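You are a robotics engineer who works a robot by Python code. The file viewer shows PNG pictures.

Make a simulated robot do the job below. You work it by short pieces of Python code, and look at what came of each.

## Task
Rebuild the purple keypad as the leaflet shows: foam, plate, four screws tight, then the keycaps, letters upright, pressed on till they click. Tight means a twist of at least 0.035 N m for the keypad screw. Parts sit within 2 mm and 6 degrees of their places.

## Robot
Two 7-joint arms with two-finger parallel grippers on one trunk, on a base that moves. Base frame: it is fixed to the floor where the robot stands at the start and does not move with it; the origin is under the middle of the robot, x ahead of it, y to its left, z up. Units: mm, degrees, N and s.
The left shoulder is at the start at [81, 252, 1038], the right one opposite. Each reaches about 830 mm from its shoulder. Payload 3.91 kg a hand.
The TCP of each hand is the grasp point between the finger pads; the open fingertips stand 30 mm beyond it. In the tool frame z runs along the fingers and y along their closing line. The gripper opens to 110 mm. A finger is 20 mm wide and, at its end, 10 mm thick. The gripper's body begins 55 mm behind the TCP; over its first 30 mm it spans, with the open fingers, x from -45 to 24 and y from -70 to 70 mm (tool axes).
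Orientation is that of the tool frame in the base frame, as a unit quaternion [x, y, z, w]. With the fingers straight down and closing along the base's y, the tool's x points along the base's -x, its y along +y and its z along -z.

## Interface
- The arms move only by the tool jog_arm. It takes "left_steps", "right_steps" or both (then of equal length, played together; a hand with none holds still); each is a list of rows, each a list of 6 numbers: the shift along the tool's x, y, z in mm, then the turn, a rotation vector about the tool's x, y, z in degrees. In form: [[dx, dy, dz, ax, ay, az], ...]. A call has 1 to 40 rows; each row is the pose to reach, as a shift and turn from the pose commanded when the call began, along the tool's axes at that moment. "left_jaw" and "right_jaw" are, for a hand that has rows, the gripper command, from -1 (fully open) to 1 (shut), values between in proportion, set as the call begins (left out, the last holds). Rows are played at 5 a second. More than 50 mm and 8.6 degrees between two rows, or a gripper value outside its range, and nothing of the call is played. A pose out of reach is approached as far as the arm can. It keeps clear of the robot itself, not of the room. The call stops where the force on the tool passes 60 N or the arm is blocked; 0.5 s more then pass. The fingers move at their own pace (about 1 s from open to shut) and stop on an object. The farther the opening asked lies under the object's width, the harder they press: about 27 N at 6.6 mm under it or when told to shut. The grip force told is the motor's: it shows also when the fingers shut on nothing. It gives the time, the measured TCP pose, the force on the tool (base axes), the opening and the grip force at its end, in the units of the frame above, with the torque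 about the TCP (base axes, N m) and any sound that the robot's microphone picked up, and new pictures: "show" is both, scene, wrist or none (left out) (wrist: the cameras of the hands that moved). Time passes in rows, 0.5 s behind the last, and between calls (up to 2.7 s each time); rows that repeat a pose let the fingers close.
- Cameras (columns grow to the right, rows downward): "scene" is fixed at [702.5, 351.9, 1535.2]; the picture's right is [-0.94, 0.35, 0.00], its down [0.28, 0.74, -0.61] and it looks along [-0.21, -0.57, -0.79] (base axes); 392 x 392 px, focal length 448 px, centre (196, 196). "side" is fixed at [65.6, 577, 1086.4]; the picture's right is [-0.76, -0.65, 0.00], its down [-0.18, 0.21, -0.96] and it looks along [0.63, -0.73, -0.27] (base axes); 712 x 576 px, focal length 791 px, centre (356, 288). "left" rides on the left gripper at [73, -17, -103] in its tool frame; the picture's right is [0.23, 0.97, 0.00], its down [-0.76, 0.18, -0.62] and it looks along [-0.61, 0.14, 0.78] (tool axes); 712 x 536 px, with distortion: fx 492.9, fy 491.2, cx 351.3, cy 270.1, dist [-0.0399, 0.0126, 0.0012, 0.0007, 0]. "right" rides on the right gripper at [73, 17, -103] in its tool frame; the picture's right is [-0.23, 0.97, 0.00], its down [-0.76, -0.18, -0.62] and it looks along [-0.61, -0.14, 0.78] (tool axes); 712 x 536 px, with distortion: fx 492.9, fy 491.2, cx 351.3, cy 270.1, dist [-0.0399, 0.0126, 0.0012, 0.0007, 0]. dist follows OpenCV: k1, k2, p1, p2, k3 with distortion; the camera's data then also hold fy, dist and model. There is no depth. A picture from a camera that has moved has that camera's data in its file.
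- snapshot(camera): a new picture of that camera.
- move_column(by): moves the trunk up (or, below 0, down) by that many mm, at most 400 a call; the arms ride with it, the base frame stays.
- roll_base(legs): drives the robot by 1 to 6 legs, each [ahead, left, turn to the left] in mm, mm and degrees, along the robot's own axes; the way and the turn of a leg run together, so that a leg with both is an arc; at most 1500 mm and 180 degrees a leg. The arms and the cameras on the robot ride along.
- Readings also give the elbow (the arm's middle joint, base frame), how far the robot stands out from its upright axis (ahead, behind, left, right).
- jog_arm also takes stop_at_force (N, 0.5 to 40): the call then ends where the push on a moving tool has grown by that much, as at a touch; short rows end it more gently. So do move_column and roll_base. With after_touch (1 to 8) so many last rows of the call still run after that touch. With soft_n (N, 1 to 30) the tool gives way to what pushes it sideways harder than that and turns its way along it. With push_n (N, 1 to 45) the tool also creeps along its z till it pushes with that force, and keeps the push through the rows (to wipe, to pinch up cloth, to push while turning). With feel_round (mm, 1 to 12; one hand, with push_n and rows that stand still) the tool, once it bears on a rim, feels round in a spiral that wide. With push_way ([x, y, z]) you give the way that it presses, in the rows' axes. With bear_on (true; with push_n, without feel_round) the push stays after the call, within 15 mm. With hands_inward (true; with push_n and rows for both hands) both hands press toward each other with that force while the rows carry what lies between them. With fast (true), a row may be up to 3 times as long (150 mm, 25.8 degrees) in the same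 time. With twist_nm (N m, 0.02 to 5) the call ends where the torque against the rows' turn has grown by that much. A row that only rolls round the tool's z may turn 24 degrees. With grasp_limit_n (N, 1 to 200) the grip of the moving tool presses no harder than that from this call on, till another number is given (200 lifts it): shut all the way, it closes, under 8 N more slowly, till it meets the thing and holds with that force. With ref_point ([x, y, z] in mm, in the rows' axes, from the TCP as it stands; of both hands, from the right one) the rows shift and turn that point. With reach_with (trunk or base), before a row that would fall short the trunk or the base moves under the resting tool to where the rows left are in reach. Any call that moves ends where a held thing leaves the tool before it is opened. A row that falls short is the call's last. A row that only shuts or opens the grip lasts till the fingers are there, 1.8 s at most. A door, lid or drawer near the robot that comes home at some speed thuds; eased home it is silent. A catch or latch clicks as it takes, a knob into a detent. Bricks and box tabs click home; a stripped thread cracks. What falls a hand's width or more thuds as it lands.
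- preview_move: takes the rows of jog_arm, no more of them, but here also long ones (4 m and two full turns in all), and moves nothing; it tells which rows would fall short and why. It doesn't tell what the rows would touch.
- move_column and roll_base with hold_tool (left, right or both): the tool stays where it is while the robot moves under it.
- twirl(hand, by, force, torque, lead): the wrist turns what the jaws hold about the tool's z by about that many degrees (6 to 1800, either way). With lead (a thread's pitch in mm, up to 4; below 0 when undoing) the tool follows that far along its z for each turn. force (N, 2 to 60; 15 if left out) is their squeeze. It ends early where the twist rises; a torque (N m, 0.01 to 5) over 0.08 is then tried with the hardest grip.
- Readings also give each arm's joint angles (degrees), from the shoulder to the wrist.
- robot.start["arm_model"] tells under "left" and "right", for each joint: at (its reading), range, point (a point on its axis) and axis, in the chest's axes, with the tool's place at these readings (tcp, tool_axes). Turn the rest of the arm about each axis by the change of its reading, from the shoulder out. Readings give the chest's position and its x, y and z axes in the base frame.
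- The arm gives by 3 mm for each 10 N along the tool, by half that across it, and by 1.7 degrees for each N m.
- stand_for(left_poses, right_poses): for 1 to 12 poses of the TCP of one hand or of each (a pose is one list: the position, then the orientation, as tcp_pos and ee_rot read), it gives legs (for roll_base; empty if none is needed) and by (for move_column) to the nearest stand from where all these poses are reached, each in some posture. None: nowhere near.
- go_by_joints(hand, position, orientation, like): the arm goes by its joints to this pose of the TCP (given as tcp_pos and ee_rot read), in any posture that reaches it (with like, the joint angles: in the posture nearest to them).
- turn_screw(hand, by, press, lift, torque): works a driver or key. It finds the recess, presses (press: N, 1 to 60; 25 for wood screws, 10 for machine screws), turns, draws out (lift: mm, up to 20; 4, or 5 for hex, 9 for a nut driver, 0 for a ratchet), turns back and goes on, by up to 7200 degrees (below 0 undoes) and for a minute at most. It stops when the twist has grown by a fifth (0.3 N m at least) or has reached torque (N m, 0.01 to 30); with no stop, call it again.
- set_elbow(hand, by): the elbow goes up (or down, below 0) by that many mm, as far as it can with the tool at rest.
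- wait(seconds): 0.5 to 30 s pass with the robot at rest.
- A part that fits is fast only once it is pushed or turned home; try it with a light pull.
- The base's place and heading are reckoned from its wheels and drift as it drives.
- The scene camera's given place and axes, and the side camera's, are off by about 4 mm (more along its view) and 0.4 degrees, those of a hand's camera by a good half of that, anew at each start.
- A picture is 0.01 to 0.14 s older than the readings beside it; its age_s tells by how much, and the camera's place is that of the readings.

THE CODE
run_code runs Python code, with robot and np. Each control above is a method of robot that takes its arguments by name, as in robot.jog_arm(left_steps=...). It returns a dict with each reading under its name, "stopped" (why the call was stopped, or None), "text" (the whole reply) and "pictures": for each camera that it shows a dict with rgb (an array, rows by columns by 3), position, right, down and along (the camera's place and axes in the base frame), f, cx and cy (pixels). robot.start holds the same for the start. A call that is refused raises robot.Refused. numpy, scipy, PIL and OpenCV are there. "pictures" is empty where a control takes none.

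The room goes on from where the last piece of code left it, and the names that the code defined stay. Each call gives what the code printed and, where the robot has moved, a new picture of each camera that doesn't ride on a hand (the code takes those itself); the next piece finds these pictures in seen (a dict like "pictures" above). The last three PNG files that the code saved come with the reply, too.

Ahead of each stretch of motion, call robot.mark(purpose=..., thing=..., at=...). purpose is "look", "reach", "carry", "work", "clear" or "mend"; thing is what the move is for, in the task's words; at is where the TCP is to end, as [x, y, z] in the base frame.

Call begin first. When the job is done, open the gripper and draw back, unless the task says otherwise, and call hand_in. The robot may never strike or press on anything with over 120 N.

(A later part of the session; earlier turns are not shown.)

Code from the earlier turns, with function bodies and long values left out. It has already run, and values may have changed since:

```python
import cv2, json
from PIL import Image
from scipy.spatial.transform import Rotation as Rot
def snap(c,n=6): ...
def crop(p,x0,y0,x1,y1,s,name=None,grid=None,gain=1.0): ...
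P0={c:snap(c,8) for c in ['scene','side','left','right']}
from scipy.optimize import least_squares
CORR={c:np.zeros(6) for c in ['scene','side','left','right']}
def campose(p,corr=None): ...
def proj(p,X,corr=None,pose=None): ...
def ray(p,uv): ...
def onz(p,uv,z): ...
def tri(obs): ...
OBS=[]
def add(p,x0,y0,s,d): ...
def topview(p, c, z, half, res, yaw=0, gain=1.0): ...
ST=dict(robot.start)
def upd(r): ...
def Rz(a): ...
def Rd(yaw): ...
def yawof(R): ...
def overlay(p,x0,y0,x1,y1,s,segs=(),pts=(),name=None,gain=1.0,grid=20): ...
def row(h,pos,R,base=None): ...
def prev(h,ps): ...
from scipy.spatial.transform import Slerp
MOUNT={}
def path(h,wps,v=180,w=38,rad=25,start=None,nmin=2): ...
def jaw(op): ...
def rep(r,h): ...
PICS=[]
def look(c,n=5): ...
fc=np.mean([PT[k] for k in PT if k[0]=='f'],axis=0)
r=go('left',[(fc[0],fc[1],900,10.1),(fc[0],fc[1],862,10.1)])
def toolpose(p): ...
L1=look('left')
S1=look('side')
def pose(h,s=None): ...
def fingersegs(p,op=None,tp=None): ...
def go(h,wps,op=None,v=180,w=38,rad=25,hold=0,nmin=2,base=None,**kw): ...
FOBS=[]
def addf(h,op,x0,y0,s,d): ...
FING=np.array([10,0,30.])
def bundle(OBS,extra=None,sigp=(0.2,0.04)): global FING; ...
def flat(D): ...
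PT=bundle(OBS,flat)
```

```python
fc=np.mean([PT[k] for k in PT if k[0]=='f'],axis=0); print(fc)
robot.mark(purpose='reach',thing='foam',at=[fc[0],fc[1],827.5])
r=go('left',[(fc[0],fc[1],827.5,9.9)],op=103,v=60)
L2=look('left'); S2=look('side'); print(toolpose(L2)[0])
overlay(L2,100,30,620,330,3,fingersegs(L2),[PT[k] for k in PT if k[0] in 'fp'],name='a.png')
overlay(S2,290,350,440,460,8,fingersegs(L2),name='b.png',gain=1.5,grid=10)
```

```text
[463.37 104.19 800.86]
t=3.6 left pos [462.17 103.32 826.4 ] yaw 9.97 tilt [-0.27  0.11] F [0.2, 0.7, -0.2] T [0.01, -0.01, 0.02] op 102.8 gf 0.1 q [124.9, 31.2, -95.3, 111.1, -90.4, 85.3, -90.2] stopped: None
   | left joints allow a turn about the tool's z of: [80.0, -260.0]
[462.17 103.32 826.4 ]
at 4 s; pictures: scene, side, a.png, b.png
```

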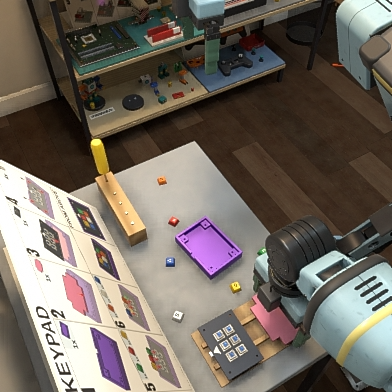

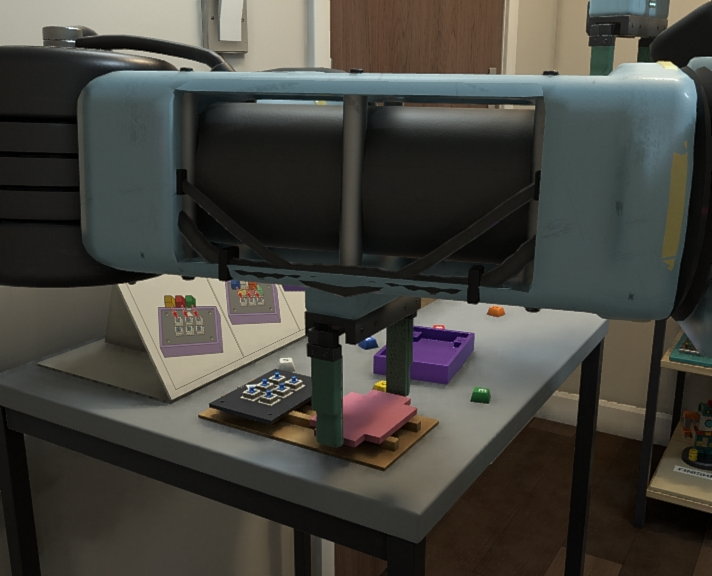

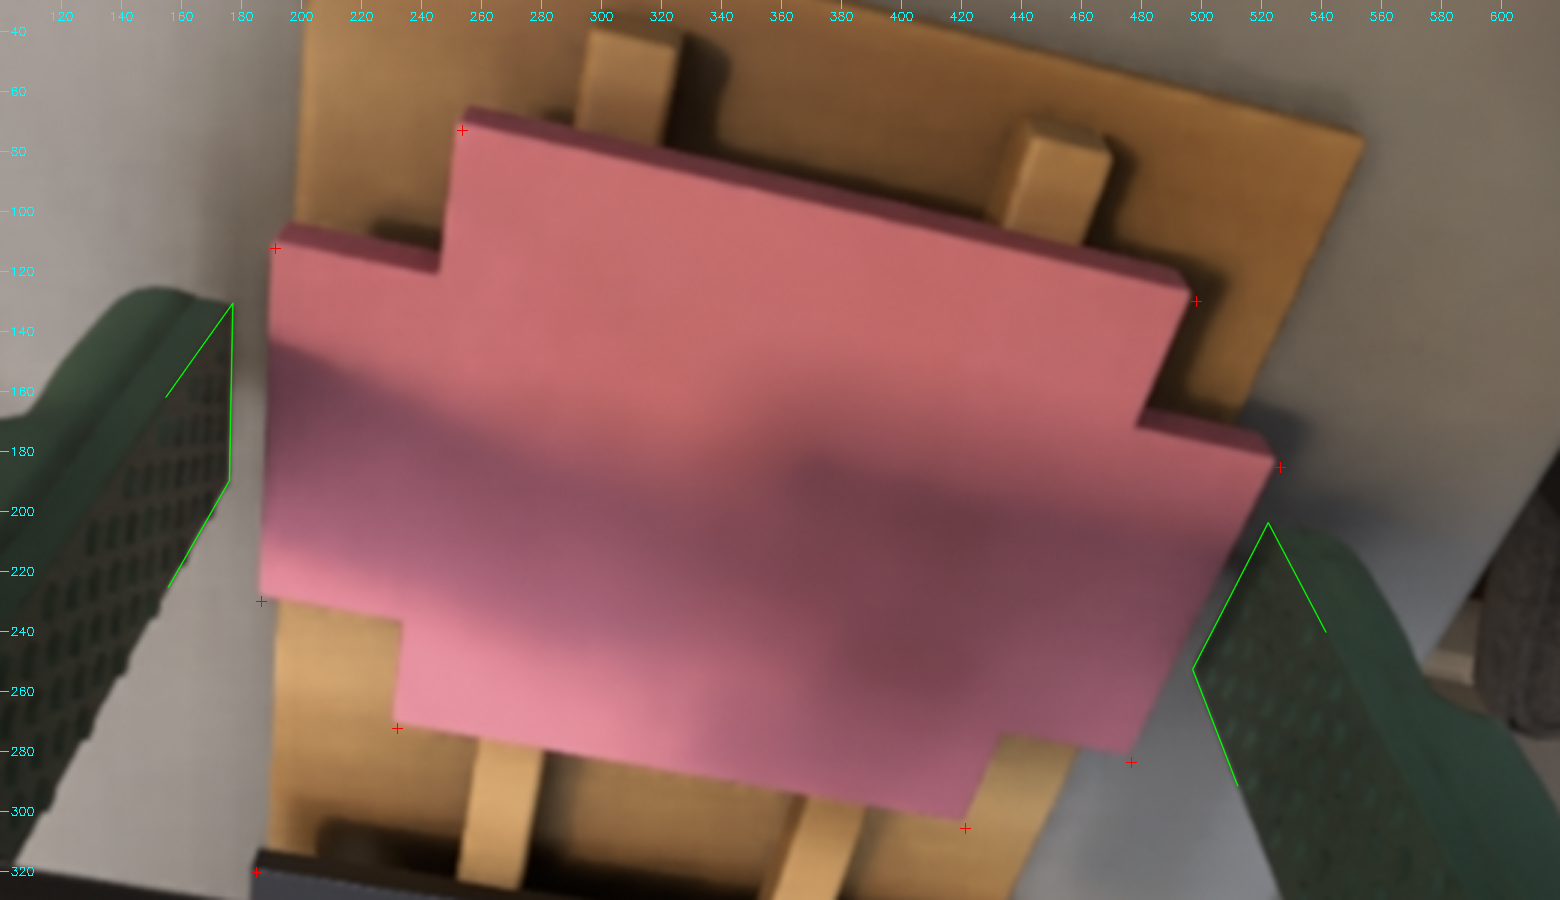

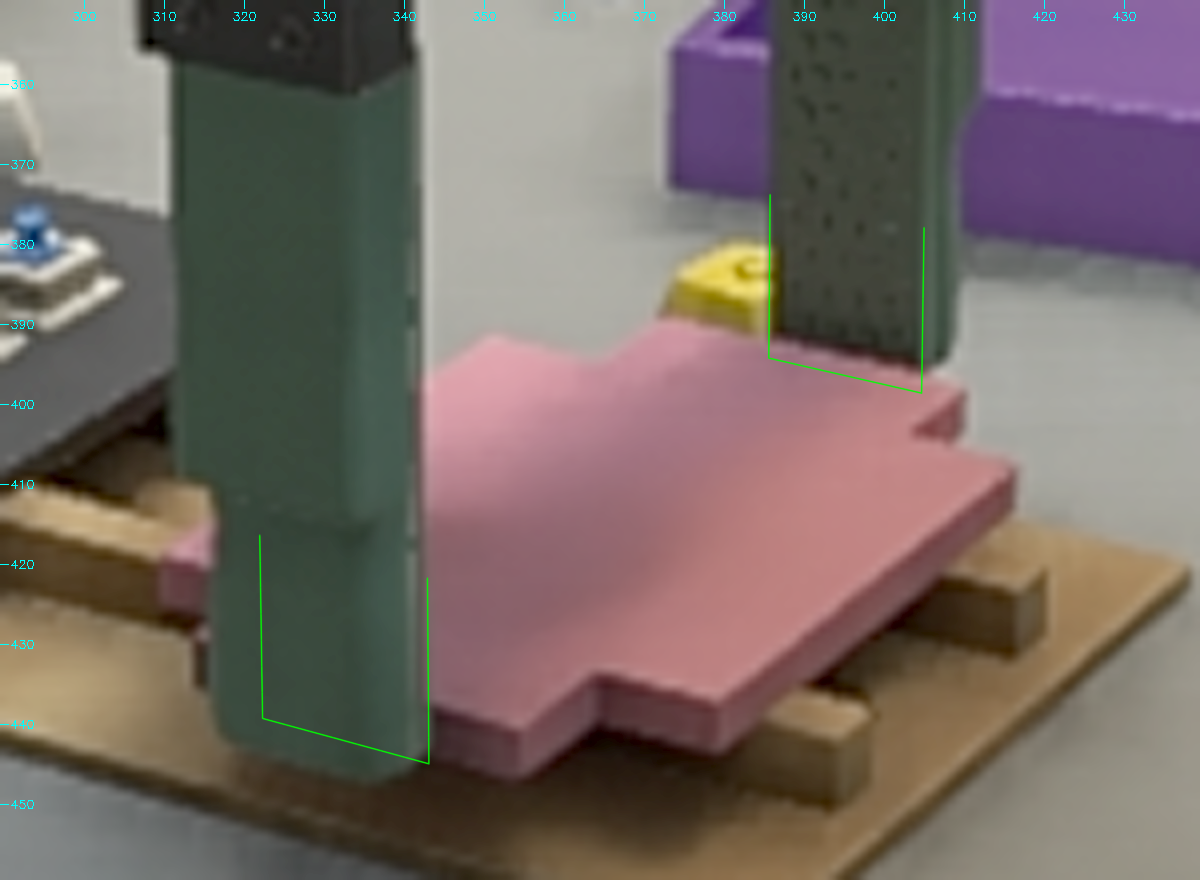

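```python
from scipy.ndimage import map_coordinates, gaussian_filter
def camT(h):
    m,mR=MOUNT[h]; k=CORR[h]; return m+mR@k[:3], mR@Rot.from_rotvec(np.radians(k[3:])).as_matrix()
def projT(p,X): return proj(p,X,pose=camT(p['cam']))
def rayT(p,uv):
    pos,R=camT(p['cam']); K=np.array([[p['f'],0,p['cx']],[0,p['fy'],p['cy']],[0,0,1]])
    n=cv2.undistortPoints(np.array([[uv]],float),K,np.array(p['dist'],float))[0,0]; d=R@np.array([n[0],n[1],1]); return pos,d/np.linalg.norm(d)
def onT(p,uv,ax,val):
    o,d=rayT(p,uv); return o+d*(val-o[ax])/d[ax]
def samples(segs,step=2.0,trim=1.0):
    X=[];D=[]
    for a,b in segs:
        a=np.array(a,float);b=np.array(b,float);L=np.linalg.norm(b-a); d=(b-a)/L
        for s in np.linspace(min(trim,L*.3),L-min(trim,L*.3),max(2,int(L/step))): X.append(a+d*s);D.append(d)
    return np.array(X),np.array(D)
def findedges(p,uv,nrm,rad,thr=3.0):
    if 'sm' not in p: p['sm']=np.stack([gaussian_filter(p['flt'][...,k],0.6) for k in range(3)],-1)
    s=np.arange(-rad-1,rad+1.01,0.25); tg=np.c_[-nrm[:,1],nrm[:,0]]; V=0
    for o in (-1,0,1):
        Q=uv[:,None,:]+o*tg[:,None,:]+s[None,:,None]*nrm[:,None,:]-0.5
        V=V+np.stack([map_coordinates(p['sm'][...,k],[Q[...,1],Q[...,0]],order=1,mode='nearest') for k in range(3)],-1)/3
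    G=np.linalg.norm(V[:,4:]-V[:,:-4],axis=2); G=gaussian_filter(G,(0,1.5)); sc=s[2:-2]
    off=np.zeros(len(uv)); ok=np.zeros(len(uv),bool)
    for i,g in enumerate(G):
        pk=[j for j in range(1,len(g)-1) if g[j]>=g[j-1] and g[j]>g[j+1] and g[j]>thr]
        if not pk: continue
        j=max(pk,key=lambda j:g[j]*np.exp(-0.5*(sc[j]/(rad*.8))**2))
        off[i]=sc[j]+0.25*0.5*(g[j-1]-g[j+1])/(g[j-1]-2*g[j]+g[j+1]); ok[i]=True
    H,W=p['rgb'].shape[:2]; ok&=(uv[:,0]>3)&(uv[:,1]>3)&(uv[:,0]<W-3)&(uv[:,1]<H-3)
    return uv+off[:,None]*nrm,ok
def handmask(p,extra=()):
    m=np.zeros(p['rgb'].shape[:2],np.uint8); h=p['cam']
    if h in MOUNT:
        op=p['st'][h+'_opening']/2+FING[1]
        for g in(-1,1):
            for z0,z1,th in [(0,30,9.5),(-60,6,15.5)]:
                X=np.array([[x,g*y,z] for x in(-10.5,10.5) for y in(op-.3,op+th) for z in(z0,z1)])
                cv2.fillConvexPoly(m,cv2.convexHull(projT(p,X).astype(np.int32)),1)
        q=[(0,301),(712,407),(712,536),(0,536)] if h=='left' else [(0,393),(712,277),(712,536),(0,536)]
        cv2.fillConvexPoly(m,np.array(q,np.int32),1)
    for q in extra: cv2.fillConvexPoly(m,cv2.convexHull(np.array(q).astype(np.int32)),1)
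    return cv2.dilate(m,np.ones((7,7),np.uint8))
def efit(p,fun,x0,sig,rads=(6,3,2,1.5),mask=None,thr=3.0,quiet=False):
    # fun(x)-> (uv, uv of points a little along the edge)
    x0=np.array(x0,float); x=x0.copy(); sig=np.array(sig,float); mask=handmask(p) if mask is None else mask
    for rad in rads:
        uv,u2=fun(x); t=u2-uv; t/=np.linalg.norm(t,axis=1)[:,None]; n=np.c_[-t[:,1],t[:,0]]
        m,ok=findedges(p,uv,n,rad,thr); ii=np.clip(uv.astype(int),0,[mask.shape[1]-1,mask.shape[0]-1]); ok&=mask[ii[:,1],ii[:,0]]==0
        s=least_squares(lambda v:np.r_[((fun(v)[0]-m)*n).sum(1)[ok]/0.4,(v-x0)/sig],x,loss='cauchy' if rad<=3 else 'soft_l1',x_scale=np.minimum(sig,1)); x=s.x
    e=s.fun[:ok.sum()]*.4; p['fit']=(fun(x)[0],m,ok)
    if not quiet: print('fit',x,'n',ok.sum(),'of',len(ok),'med err px %.2f'%np.median(np.abs(e)))
    return x
def showfit(p,box,s,name,fits=None,gain=1.2):
    c=crop(p,*box,s,None,20,gain).copy()
    for uv,m,ok in (fits or [p['fit']]):
        for a,b,k in zip(uv,m,ok):
            if k: cv2.circle(c,tuple(np.round((b-box[:2])*s).astype(int).tolist()),2,(255,0,0),-1)
            cv2.circle(c,tuple(np.round((a-box[:2])*s).astype(int).tolist()),1,(0,255,0) if k else (0,150,255),-1)
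    if name: Image.fromarray(c).save(name)
    return c
def loop(pts): return list(zip(pts,pts[1:]+pts[:1]))
def foamsegs(a=48.35,b=33.3,c=33.3,d=19.4):
    return loop([(b,c,0),(d,c,0),(d,a,0),(-d,a,0),(-d,c,0),(-b,c,0),(-b,-c,0),(-d,-c,0),(-d,-a,0),(d,-a,0),(d,-c,0),(b,-c,0)])
def objR(x): return Rz(x[3])@Rot.from_rotvec(np.radians([x[4],x[5],0])).as_matrix()
def fitobj(p,segs,x0,sig=(5,5,3,3,.15,.15),step=2.0,trim=1.0,**kw):
    X,D=samples(segs,step,trim); ps=campose(p)
    def fun(x):
        R=objR(x); W=X@R.T+x[:3]; return proj(p,W,pose=ps),proj(p,W+0.1*D@R.T,pose=ps)
    return efit(p,fun,np.r_[x0,0,0][:6],sig,**kw)
def rel(p,x):
    t,R=toolpose(p); return np.r_[R.T@(x[:3]-t),x[3]-yawof(R)]
for p in (L1,L2):
    x=fitobj(p,foamsegs(),[*fc,9.9]); print('in tool',rel(p,x))
    x=fitobj(p,foamsegs(),[*fc,9.9],sig=(5,5,3,3,2,2)); print('in tool',rel(p,x))
showfit(L2,(100,30,620,330),3,'a.png')
```

```text
fit [463.26 104.27 801.2    9.88  -0.03  -0.05] n 156 of 156 med err px 0.09
in tool [ 0.64 -0.17 61.46 -0.05]
fit [463.26 104.28 801.19   9.88  -0.06  -0.06] n 156 of 156 med err px 0.10
in tool [ 0.63 -0.17 61.46 -0.06]
fit [462.93 103.58 800.37   9.95  -0.05  -0.19] n 156 of 156 med err px 0.11
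in tool [-0.92  0.05 26.02 -0.02]
fit [462.93 103.59 800.37   9.94  -0.08  -0.2 ] n 156 of 156 med err px 0.11
in tool [-0.92  0.06 26.02 -0.03]
at 4 s; pictures: a.png
```

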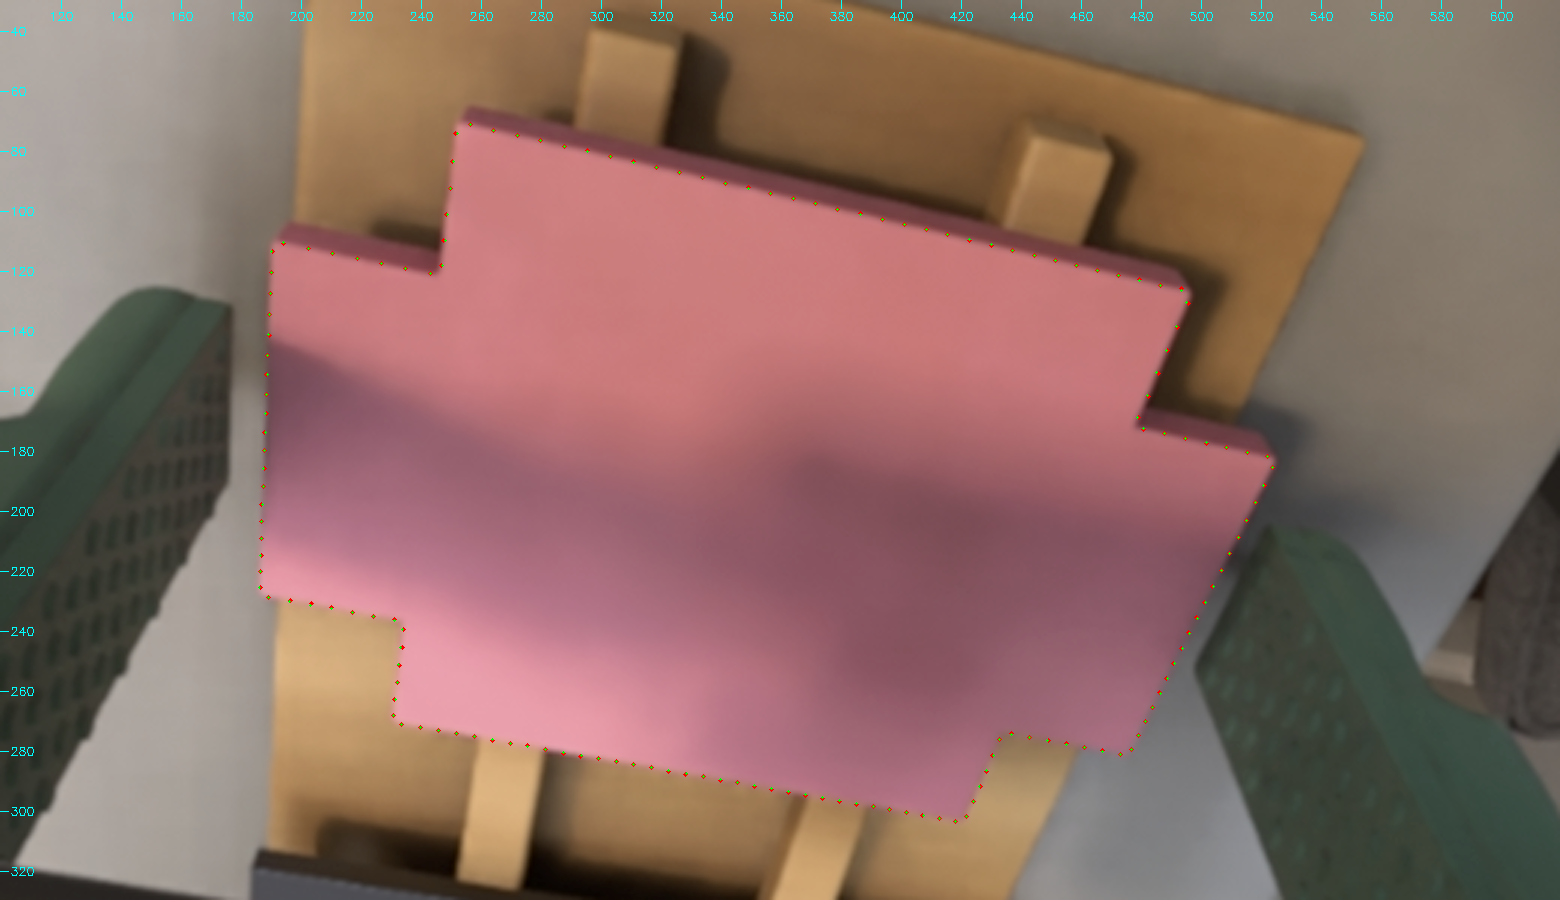

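```python
def jog(h,rows,op=None,**kw):
    a={h+'_steps':[[float(v) for v in r] for r in rows]}; a.update(kw)
    if op is not None: a[h+'_jaw']=jaw(op)
    r=upd(robot.jog_arm(**a)); rep(r,h); return r
r=jog('left',[[0,0,-0.6,0,0,0]]*2,op=0,grasp_limit_n=10)
L3=look('left'); x=fitobj(L3,foamsegs(),[*fc,9.9],sig=(5,5,3,3,2,2)); print('in tool',rel(L3,x))
showfit(L3,(100,30,620,330),3,'a.png')
S3=look('side'); crop(S3,290,350,440,460,8,'b.png',gain=1.5)
```

```text
t=5.1 left pos [461.84 103.73 828.11] yaw 10.01 tilt [-0.34  0.09] F [0.4, -0.6, 0.1] T [0.04, 0.01, -0.03] op 96.6 gf 8.0 q [125.0, 31.2, -95.2, 111.0, -90.3, 85.4, -90.3] stopped: None
   | left joints allow a turn about the tool's z of: [80.0, -260.0]
fit [462.1  103.74 801.11   9.95   0.03  -0.12] n 132 of 156 med err px 0.11
in tool [-0.41 -0.11 27.01 -0.06]
at 5 s; pictures: scene, side, a.png, b.png
```

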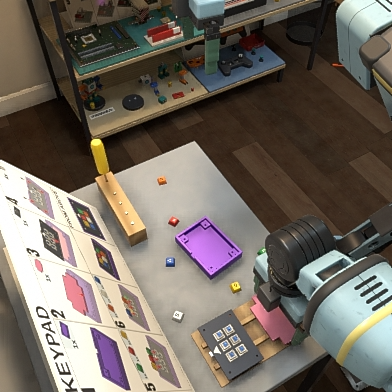

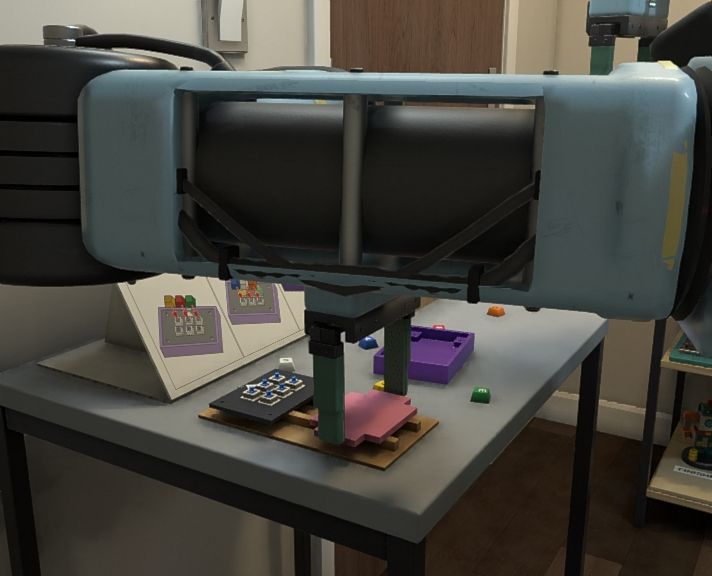

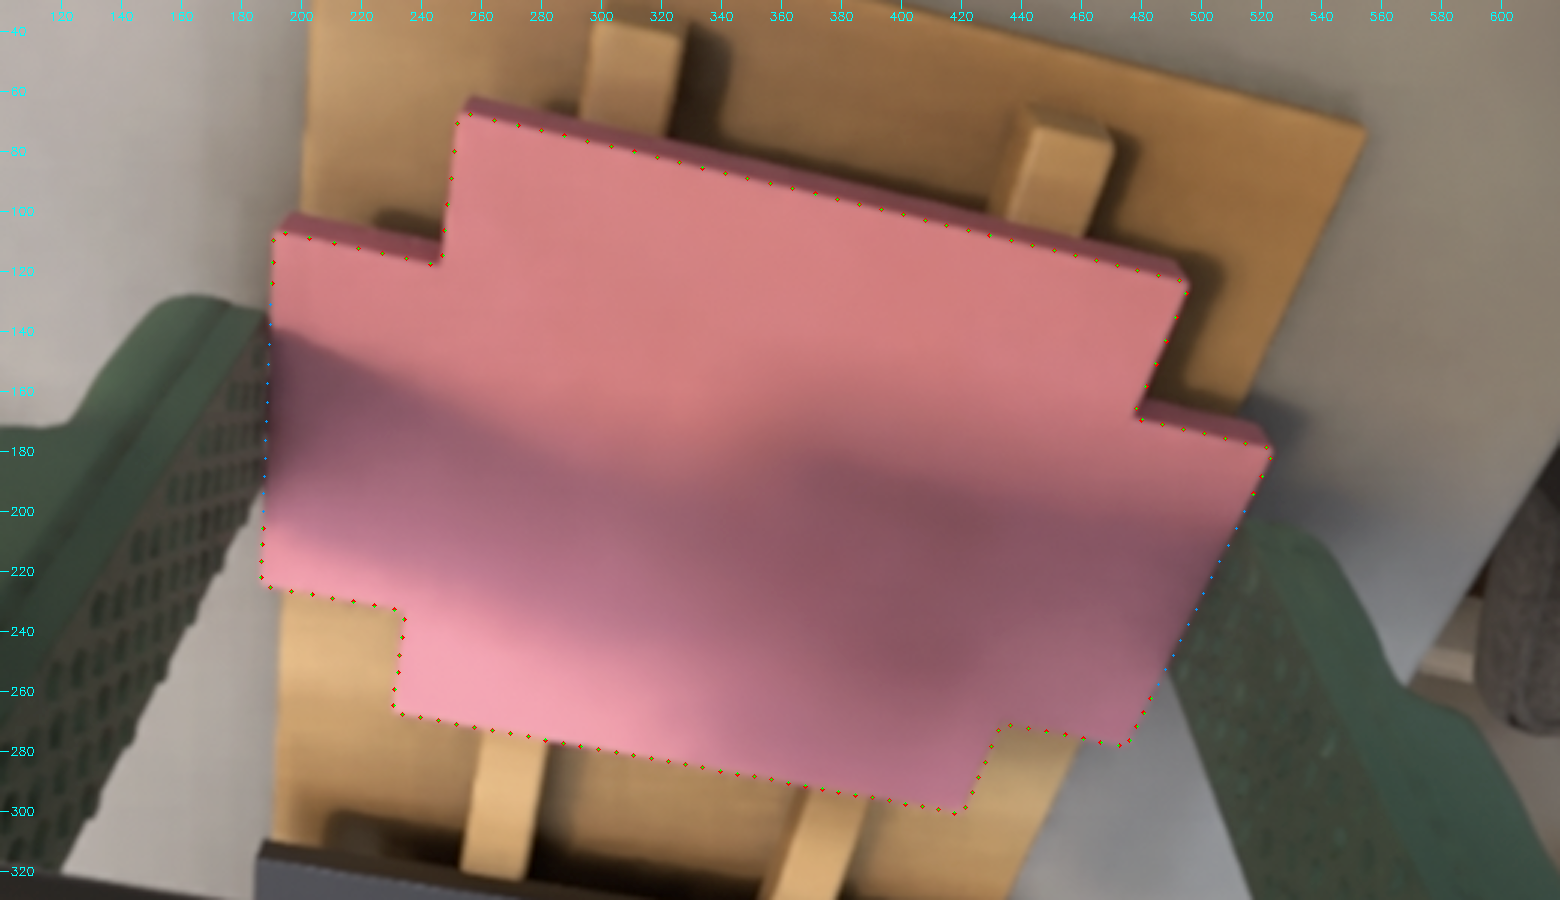

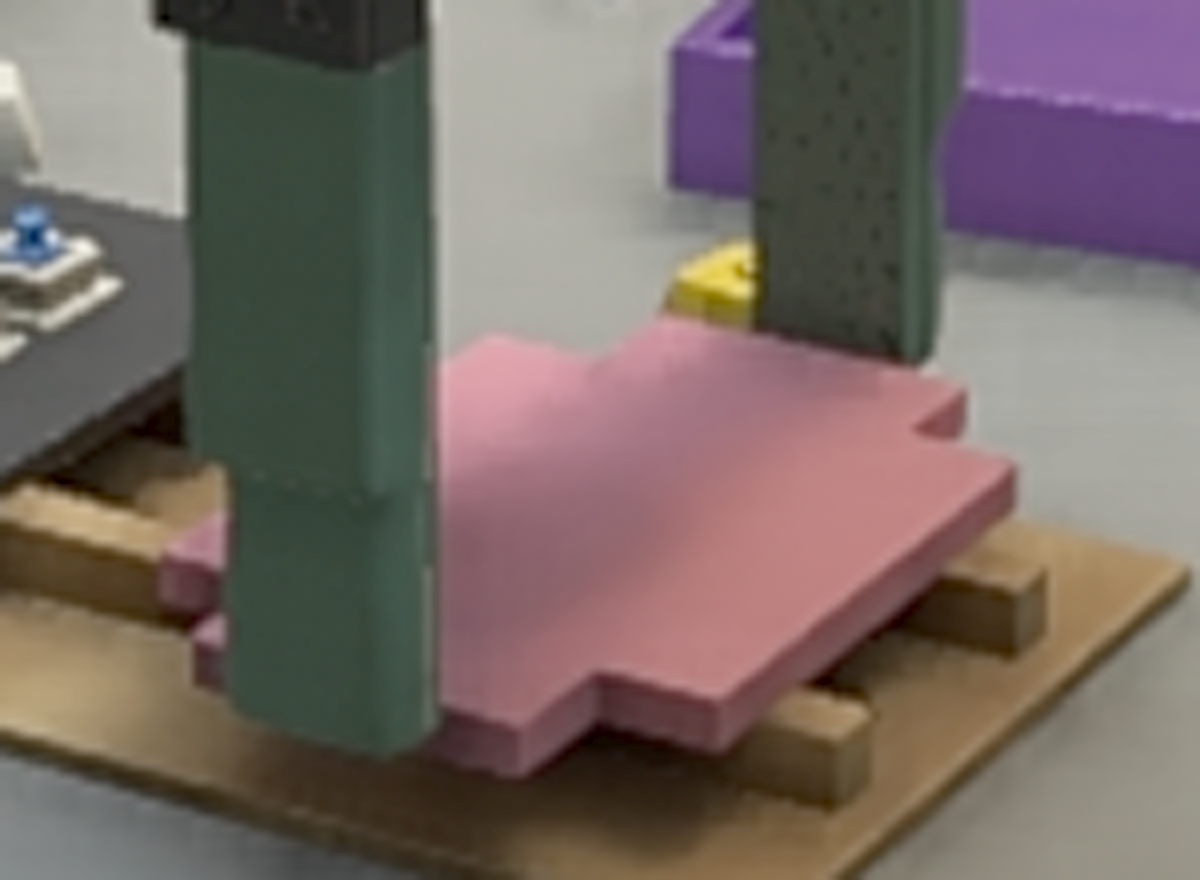

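```python
cc=np.mean([PT[k] for k in ['cFL','cFR','cNL','cNR']],axis=0); print(cc)
CASE=np.r_[cc,18.8]
robot.mark(purpose='carry',thing='foam',at=[cc[0],cc[1],833])
r=go('left',[(fc[0],fc[1],865,9.9),(cc[0],cc[1],865,18.8),(cc[0],cc[1],843,18.8)],v=150,rad=18)
L4=look('left'); t,R=toolpose(L4); print(t)
xf=fitobj(L4,foamsegs(),[*(t+R@[-.4,-.1,27]),yawof(R)],sig=(5,5,3,3,2,2)); print('in tool',rel(L4,xf))
def rect(hx,hy,z,cx=0,cy=0): return loop([(cx+hx,cy+hy,z),(cx-hx,cy+hy,z),(cx-hx,cy-hy,z),(cx+hx,cy-hy,z)])
def place(segs,x):
    R=objR(np.r_[x,0,0]); return [(R@np.array(a,float)+x[:3],R@np.array(b,float)+x[:3]) for a,b in segs]
CASESEG=rect(38.85,53.65,0)+rect(34.35,49.25,0)
overlay(L4,100,0,620,330,3,place(CASESEG,CASE),name='a.png')
```

```text
[523.3  -67.46 802.33]
t=7.5 left pos [524.98 -68.27 842.49] yaw 18.80 tilt [-0.12 -0.2 ] F [0.1, 0.3, -0.7] T [-0.01, 0.01, -0.02] op 96.6 gf 8.0 q [125.3, -0.5, -93.2, 73.9, -87.4, 87.1, -87.0] stopped: None
   | left joints allow a turn about the tool's z of: [80.0, -260.0]
[524.98 -68.27 842.49]
fit [525.27 -68.33 815.62  18.64  -0.49  -0.18] n 132 of 156 med err px 0.12
in tool [-0.35 -0.08 26.88 -0.16]
at 8 s; pictures: scene, side, a.png
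```

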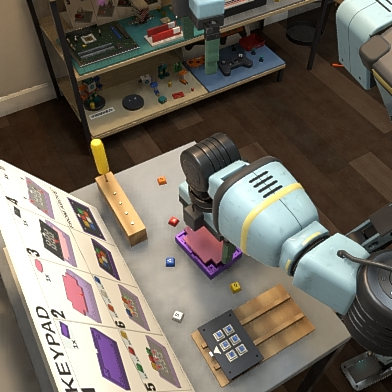

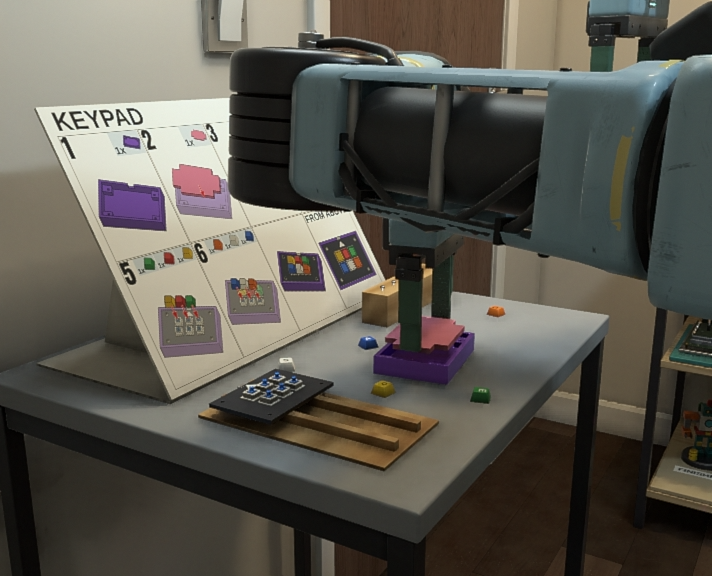

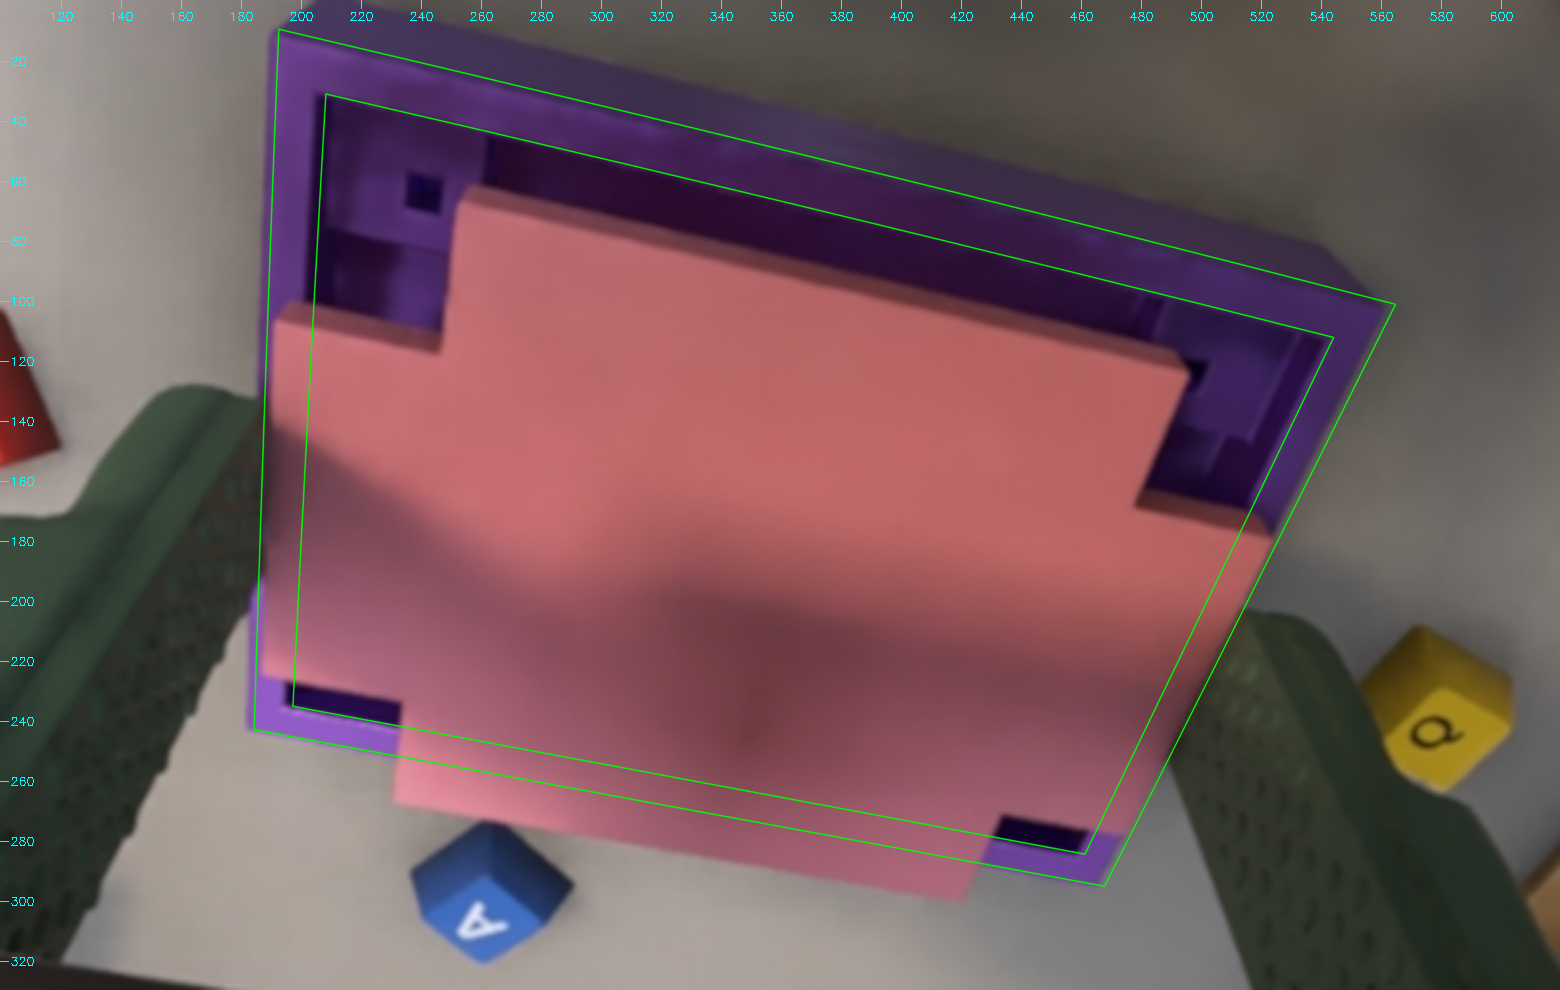

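```python
def foammask(p,xf):
    R=objR(xf); q=[]
    for hx,hy in [(33.3,33.3),(19.4,48.35)]:
        q.append(proj(p,np.array([[a*hx,b*hy,z] for a in(-1,1) for b in(-1,1) for z in(0,-6)])@R.T+xf[:3]))
    return handmask(p,q)
L4=look('left',10)
xc=fitobj(L4,CASESEG,CASE,sig=(5,5,3,3,.2,.2),mask=foammask(L4,xf),thr=1.5,step=1.5); print('in tool',rel(L4,xc))
# also free the wall sizes
def fun(x):
    X,D=samples(CASESEG,1.5); n=len(samples(CASESEG[:4],1.5)[0]); X=X.copy()
    X[:n,0]*=x[6]/38.85; X[n:,0]*=x[7]/34.35; X[n:,1]*=x[8]/49.25
    R=objR(x); W=X@R.T+x[:3]; return proj(L4,W),proj(L4,W+.1*D@R.T)
x2=efit(L4,fun,np.r_[xc,38.85,34.35,49.25],(5,5,3,3,.2,.2,1,1,1),rads=(2,1.5),mask=foammask(L4,xf),thr=1.5); print(rel(L4,x2))
showfit(L4,(100,0,620,330),3,'a.png',gain=1.6)
```

```text
fit [523.81 -68.18 802.44  18.73   0.02   0.21] n 246 of 464 med err px 0.24
in tool [ 0.95  0.56 40.06 -0.07]
fit [523.84 -68.17 802.43  18.72  -0.01   0.1   38.67  34.48  49.32] n 248 of 464 med err px 0.20
[ 0.92  0.57 40.06 -0.08]
at 8 s; pictures: a.png
```

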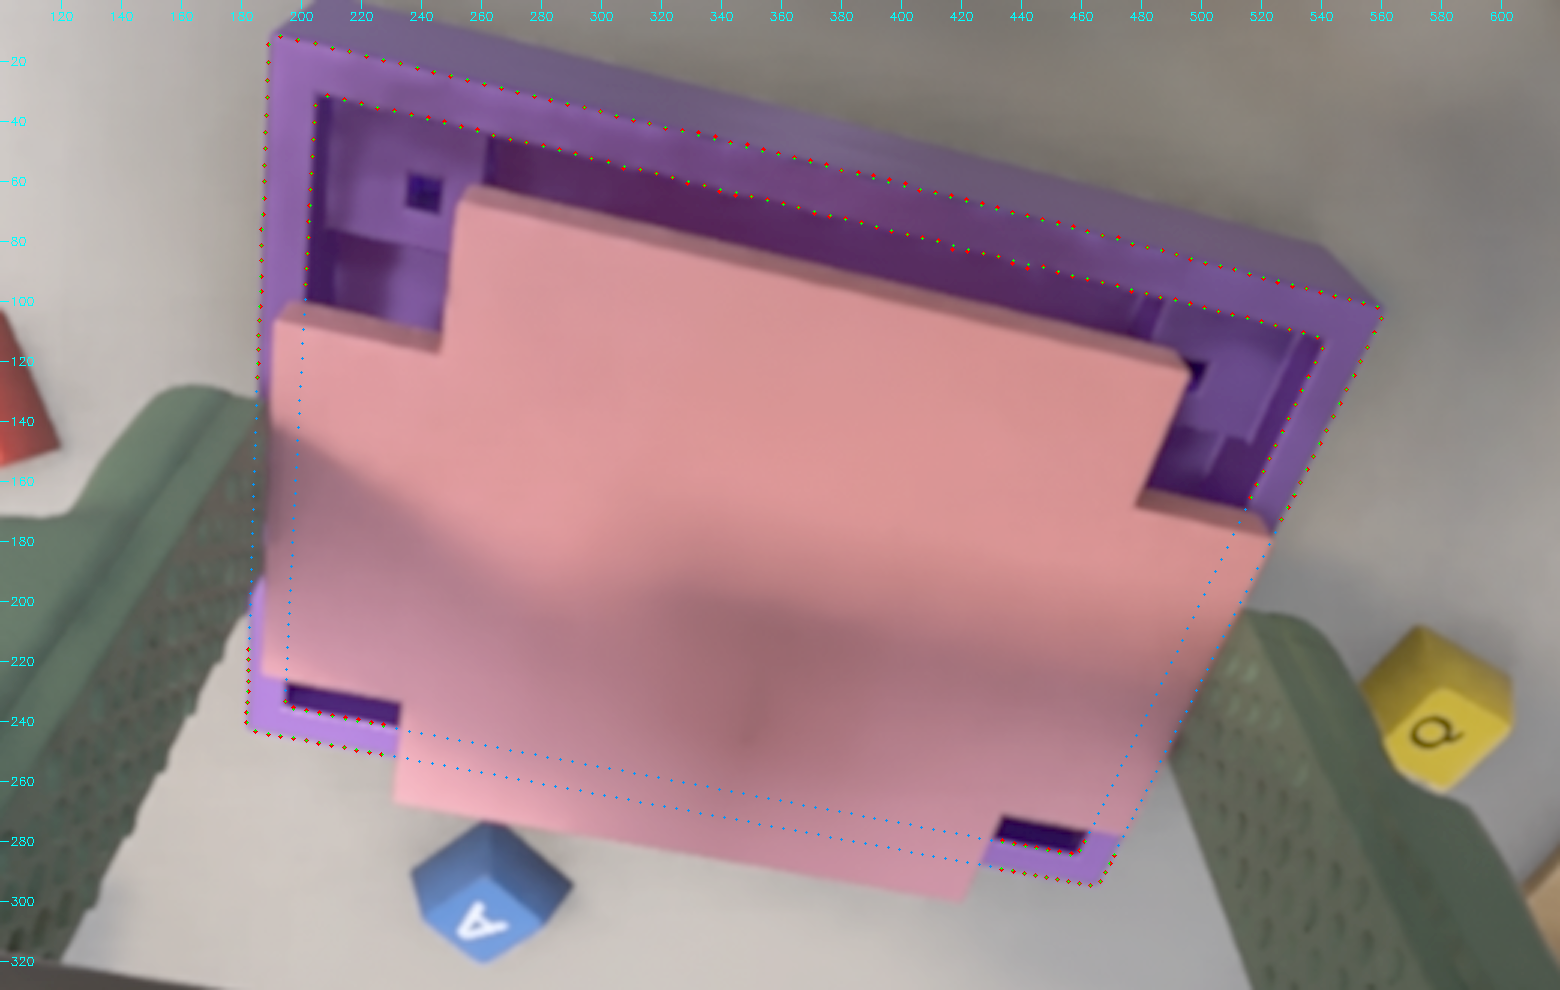

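```python
CASESEG=rect(38.7,53.65,0)+rect(34.45,49.35,0)
r=jog('left',[[.7,.35,2,0,0,-.04],[1.27,.65,4.5,0,0,-.08],[1.27,.65,6,0,0,-.08]])
def foamcase():
    p=look('left',8); t,R=toolpose(p)
    xf=fitobj(p,foamsegs(),[*(t+R@[-.4,-.1,27]),yawof(R)],sig=(5,5,3,3,2,2)); xc=fitobj(p,CASESEG,CASE,sig=(5,5,3,3,.2,.2),mask=foammask(p,xf),thr=1.5,step=1.5)
    print('foam',rel(p,xf),'case',rel(p,xc),'diff',rel(p,xc)-rel(p,xf)); showfit(p,(100,0,620,330),3,'a.png',gain=1.6); return p,rel(p,xc)-rel(p,xf)
L5,d=foamcase()
```

```text
t=8.3 left pos [523.27 -69.02 838.29] yaw 18.81 tilt [-0.   -0.24] F [-0.6, 0.4, -0.2] T [0.03, 0.0, -0.01] op 96.6 gf 7.9 q [124.8, -0.3, -93.5, 74.4, -87.8, 86.6, -86.6] stopped: None
   | left joints allow a turn about the tool's z of: [80.0, -260.0]
fit [523.6  -69.14 811.46  18.69  -0.45  -0.24] n 132 of 156 med err px 0.09
fit [523.88 -67.98 802.02  18.59  -0.27  -1.05] n 247 of 464 med err px 0.25
foam [-0.31 -0.11 26.83 -0.12] case [-0.97  0.93 36.27 -0.22] diff [-0.66  1.04  9.44 -0.1 ]
at 8 s; pictures: scene, side, a.png
```

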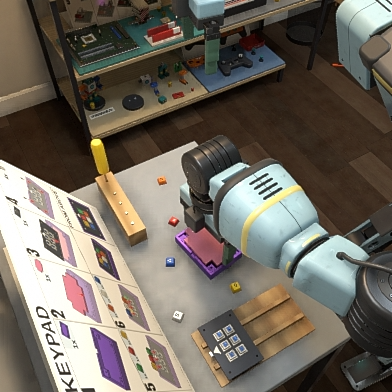

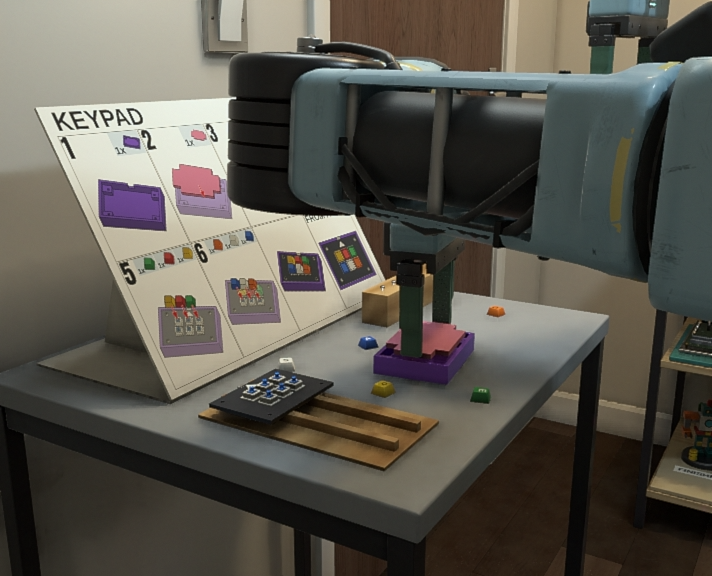

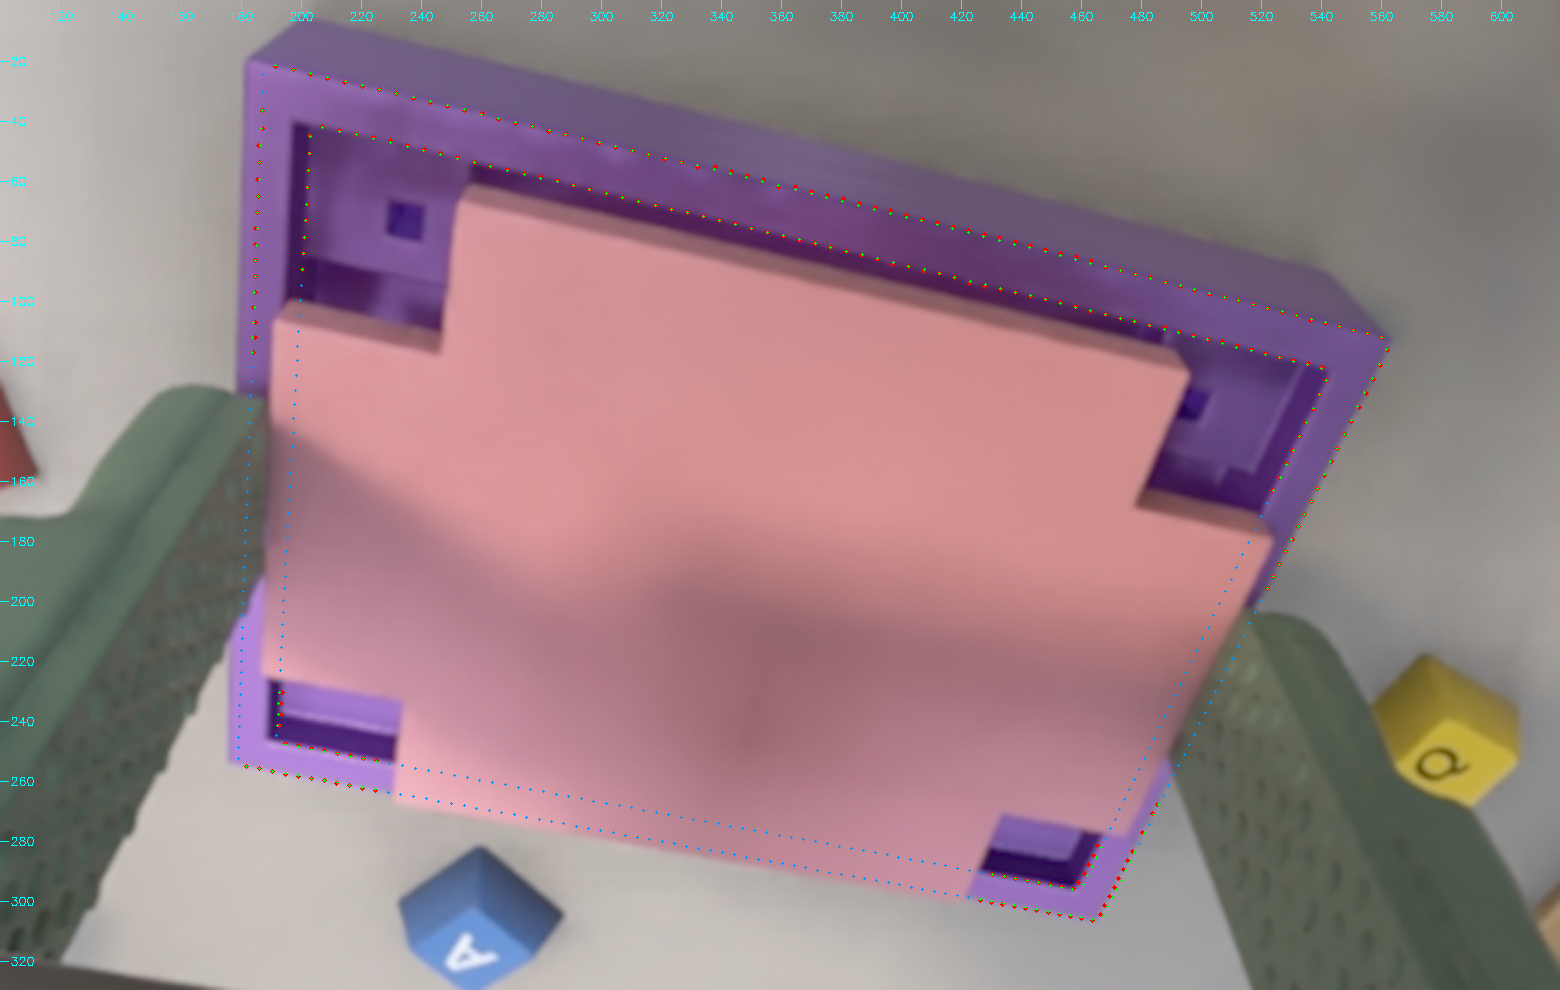

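```python
def escore(p,fun,x,mask):
    uv,u2=fun(x); t=u2-uv; t/=np.linalg.norm(t,axis=1)[:,None]; n=np.c_[-t[:,1],t[:,0]]
    ii=np.clip(uv.astype(int),0,[mask.shape[1]-1,mask.shape[0]-1]); ok=(mask[ii[:,1],ii[:,0]]==0)&(np.abs(ii-uv).max(1)<1.5)
    f=lambda Q:np.stack([map_coordinates(p['sm'][...,k],[Q[:,1]-.5,Q[:,0]-.5],order=1,mode='nearest') for k in range(3)],-1)
    return np.sqrt(np.linalg.norm(f(uv+.7*n)-f(uv-.7*n),axis=1))[ok].mean()
def mfit(p,fun,x0,sig,mask,spread,ns=14,**kw):
    rng=np.random.default_rng(0); best=None; x0=np.array(x0,float)
    for i in range(ns):
        xs=x0+(rng.normal(size=len(x0))*np.array(spread) if i else 0)
        x=efit(p,fun,xs,sig,mask=mask,quiet=True,**kw); sc=escore(p,fun,x,mask)
        if best is None or sc>best[0]: best=(sc,x,p['fit'])
    p['fit']=best[2]; uv,m,ok=best[2]; print('fit',best[1],'score %.2f'%best[0],'n',ok.sum(),'of',len(ok),'med err %.2f'%np.median(np.linalg.norm(uv-m,axis=1)[ok])); return best[1]
def fitobj(p,segs,x0,sig=(5,5,3,3,.15,.15),step=2.0,trim=1.0,mask=None,ns=14,spread=(1,1,.7,.3,0,0),**kw):
    X,D=samples(segs,step,trim); ps=campose(p)
    def fun(x):
        R=objR(x); W=X@R.T+x[:3]; return proj(p,W,pose=ps),proj(p,W+0.1*D@R.T,pose=ps)
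    return mfit(p,fun,np.r_[x0,0,0][:6],sig,handmask(p) if mask is None else mask,spread,ns,**kw)
CASE=np.array([523.8,-68.2,802.4,18.72])
L5,d=foamcase()
```

```text
fit [523.6  -69.14 811.47  18.69  -0.45  -0.24] score 6.37 n 132 of 156 med err 0.09
fit [523.63 -69.18 803.57  18.68  -0.06   0.05] score 5.13 n 254 of 464 med err 0.19
foam [-0.31 -0.11 26.83 -0.12] case [-0.34 -0.13 34.72 -0.13] diff [-0.03 -0.02  7.9  -0.01]
at 8 s; pictures: a.png
```

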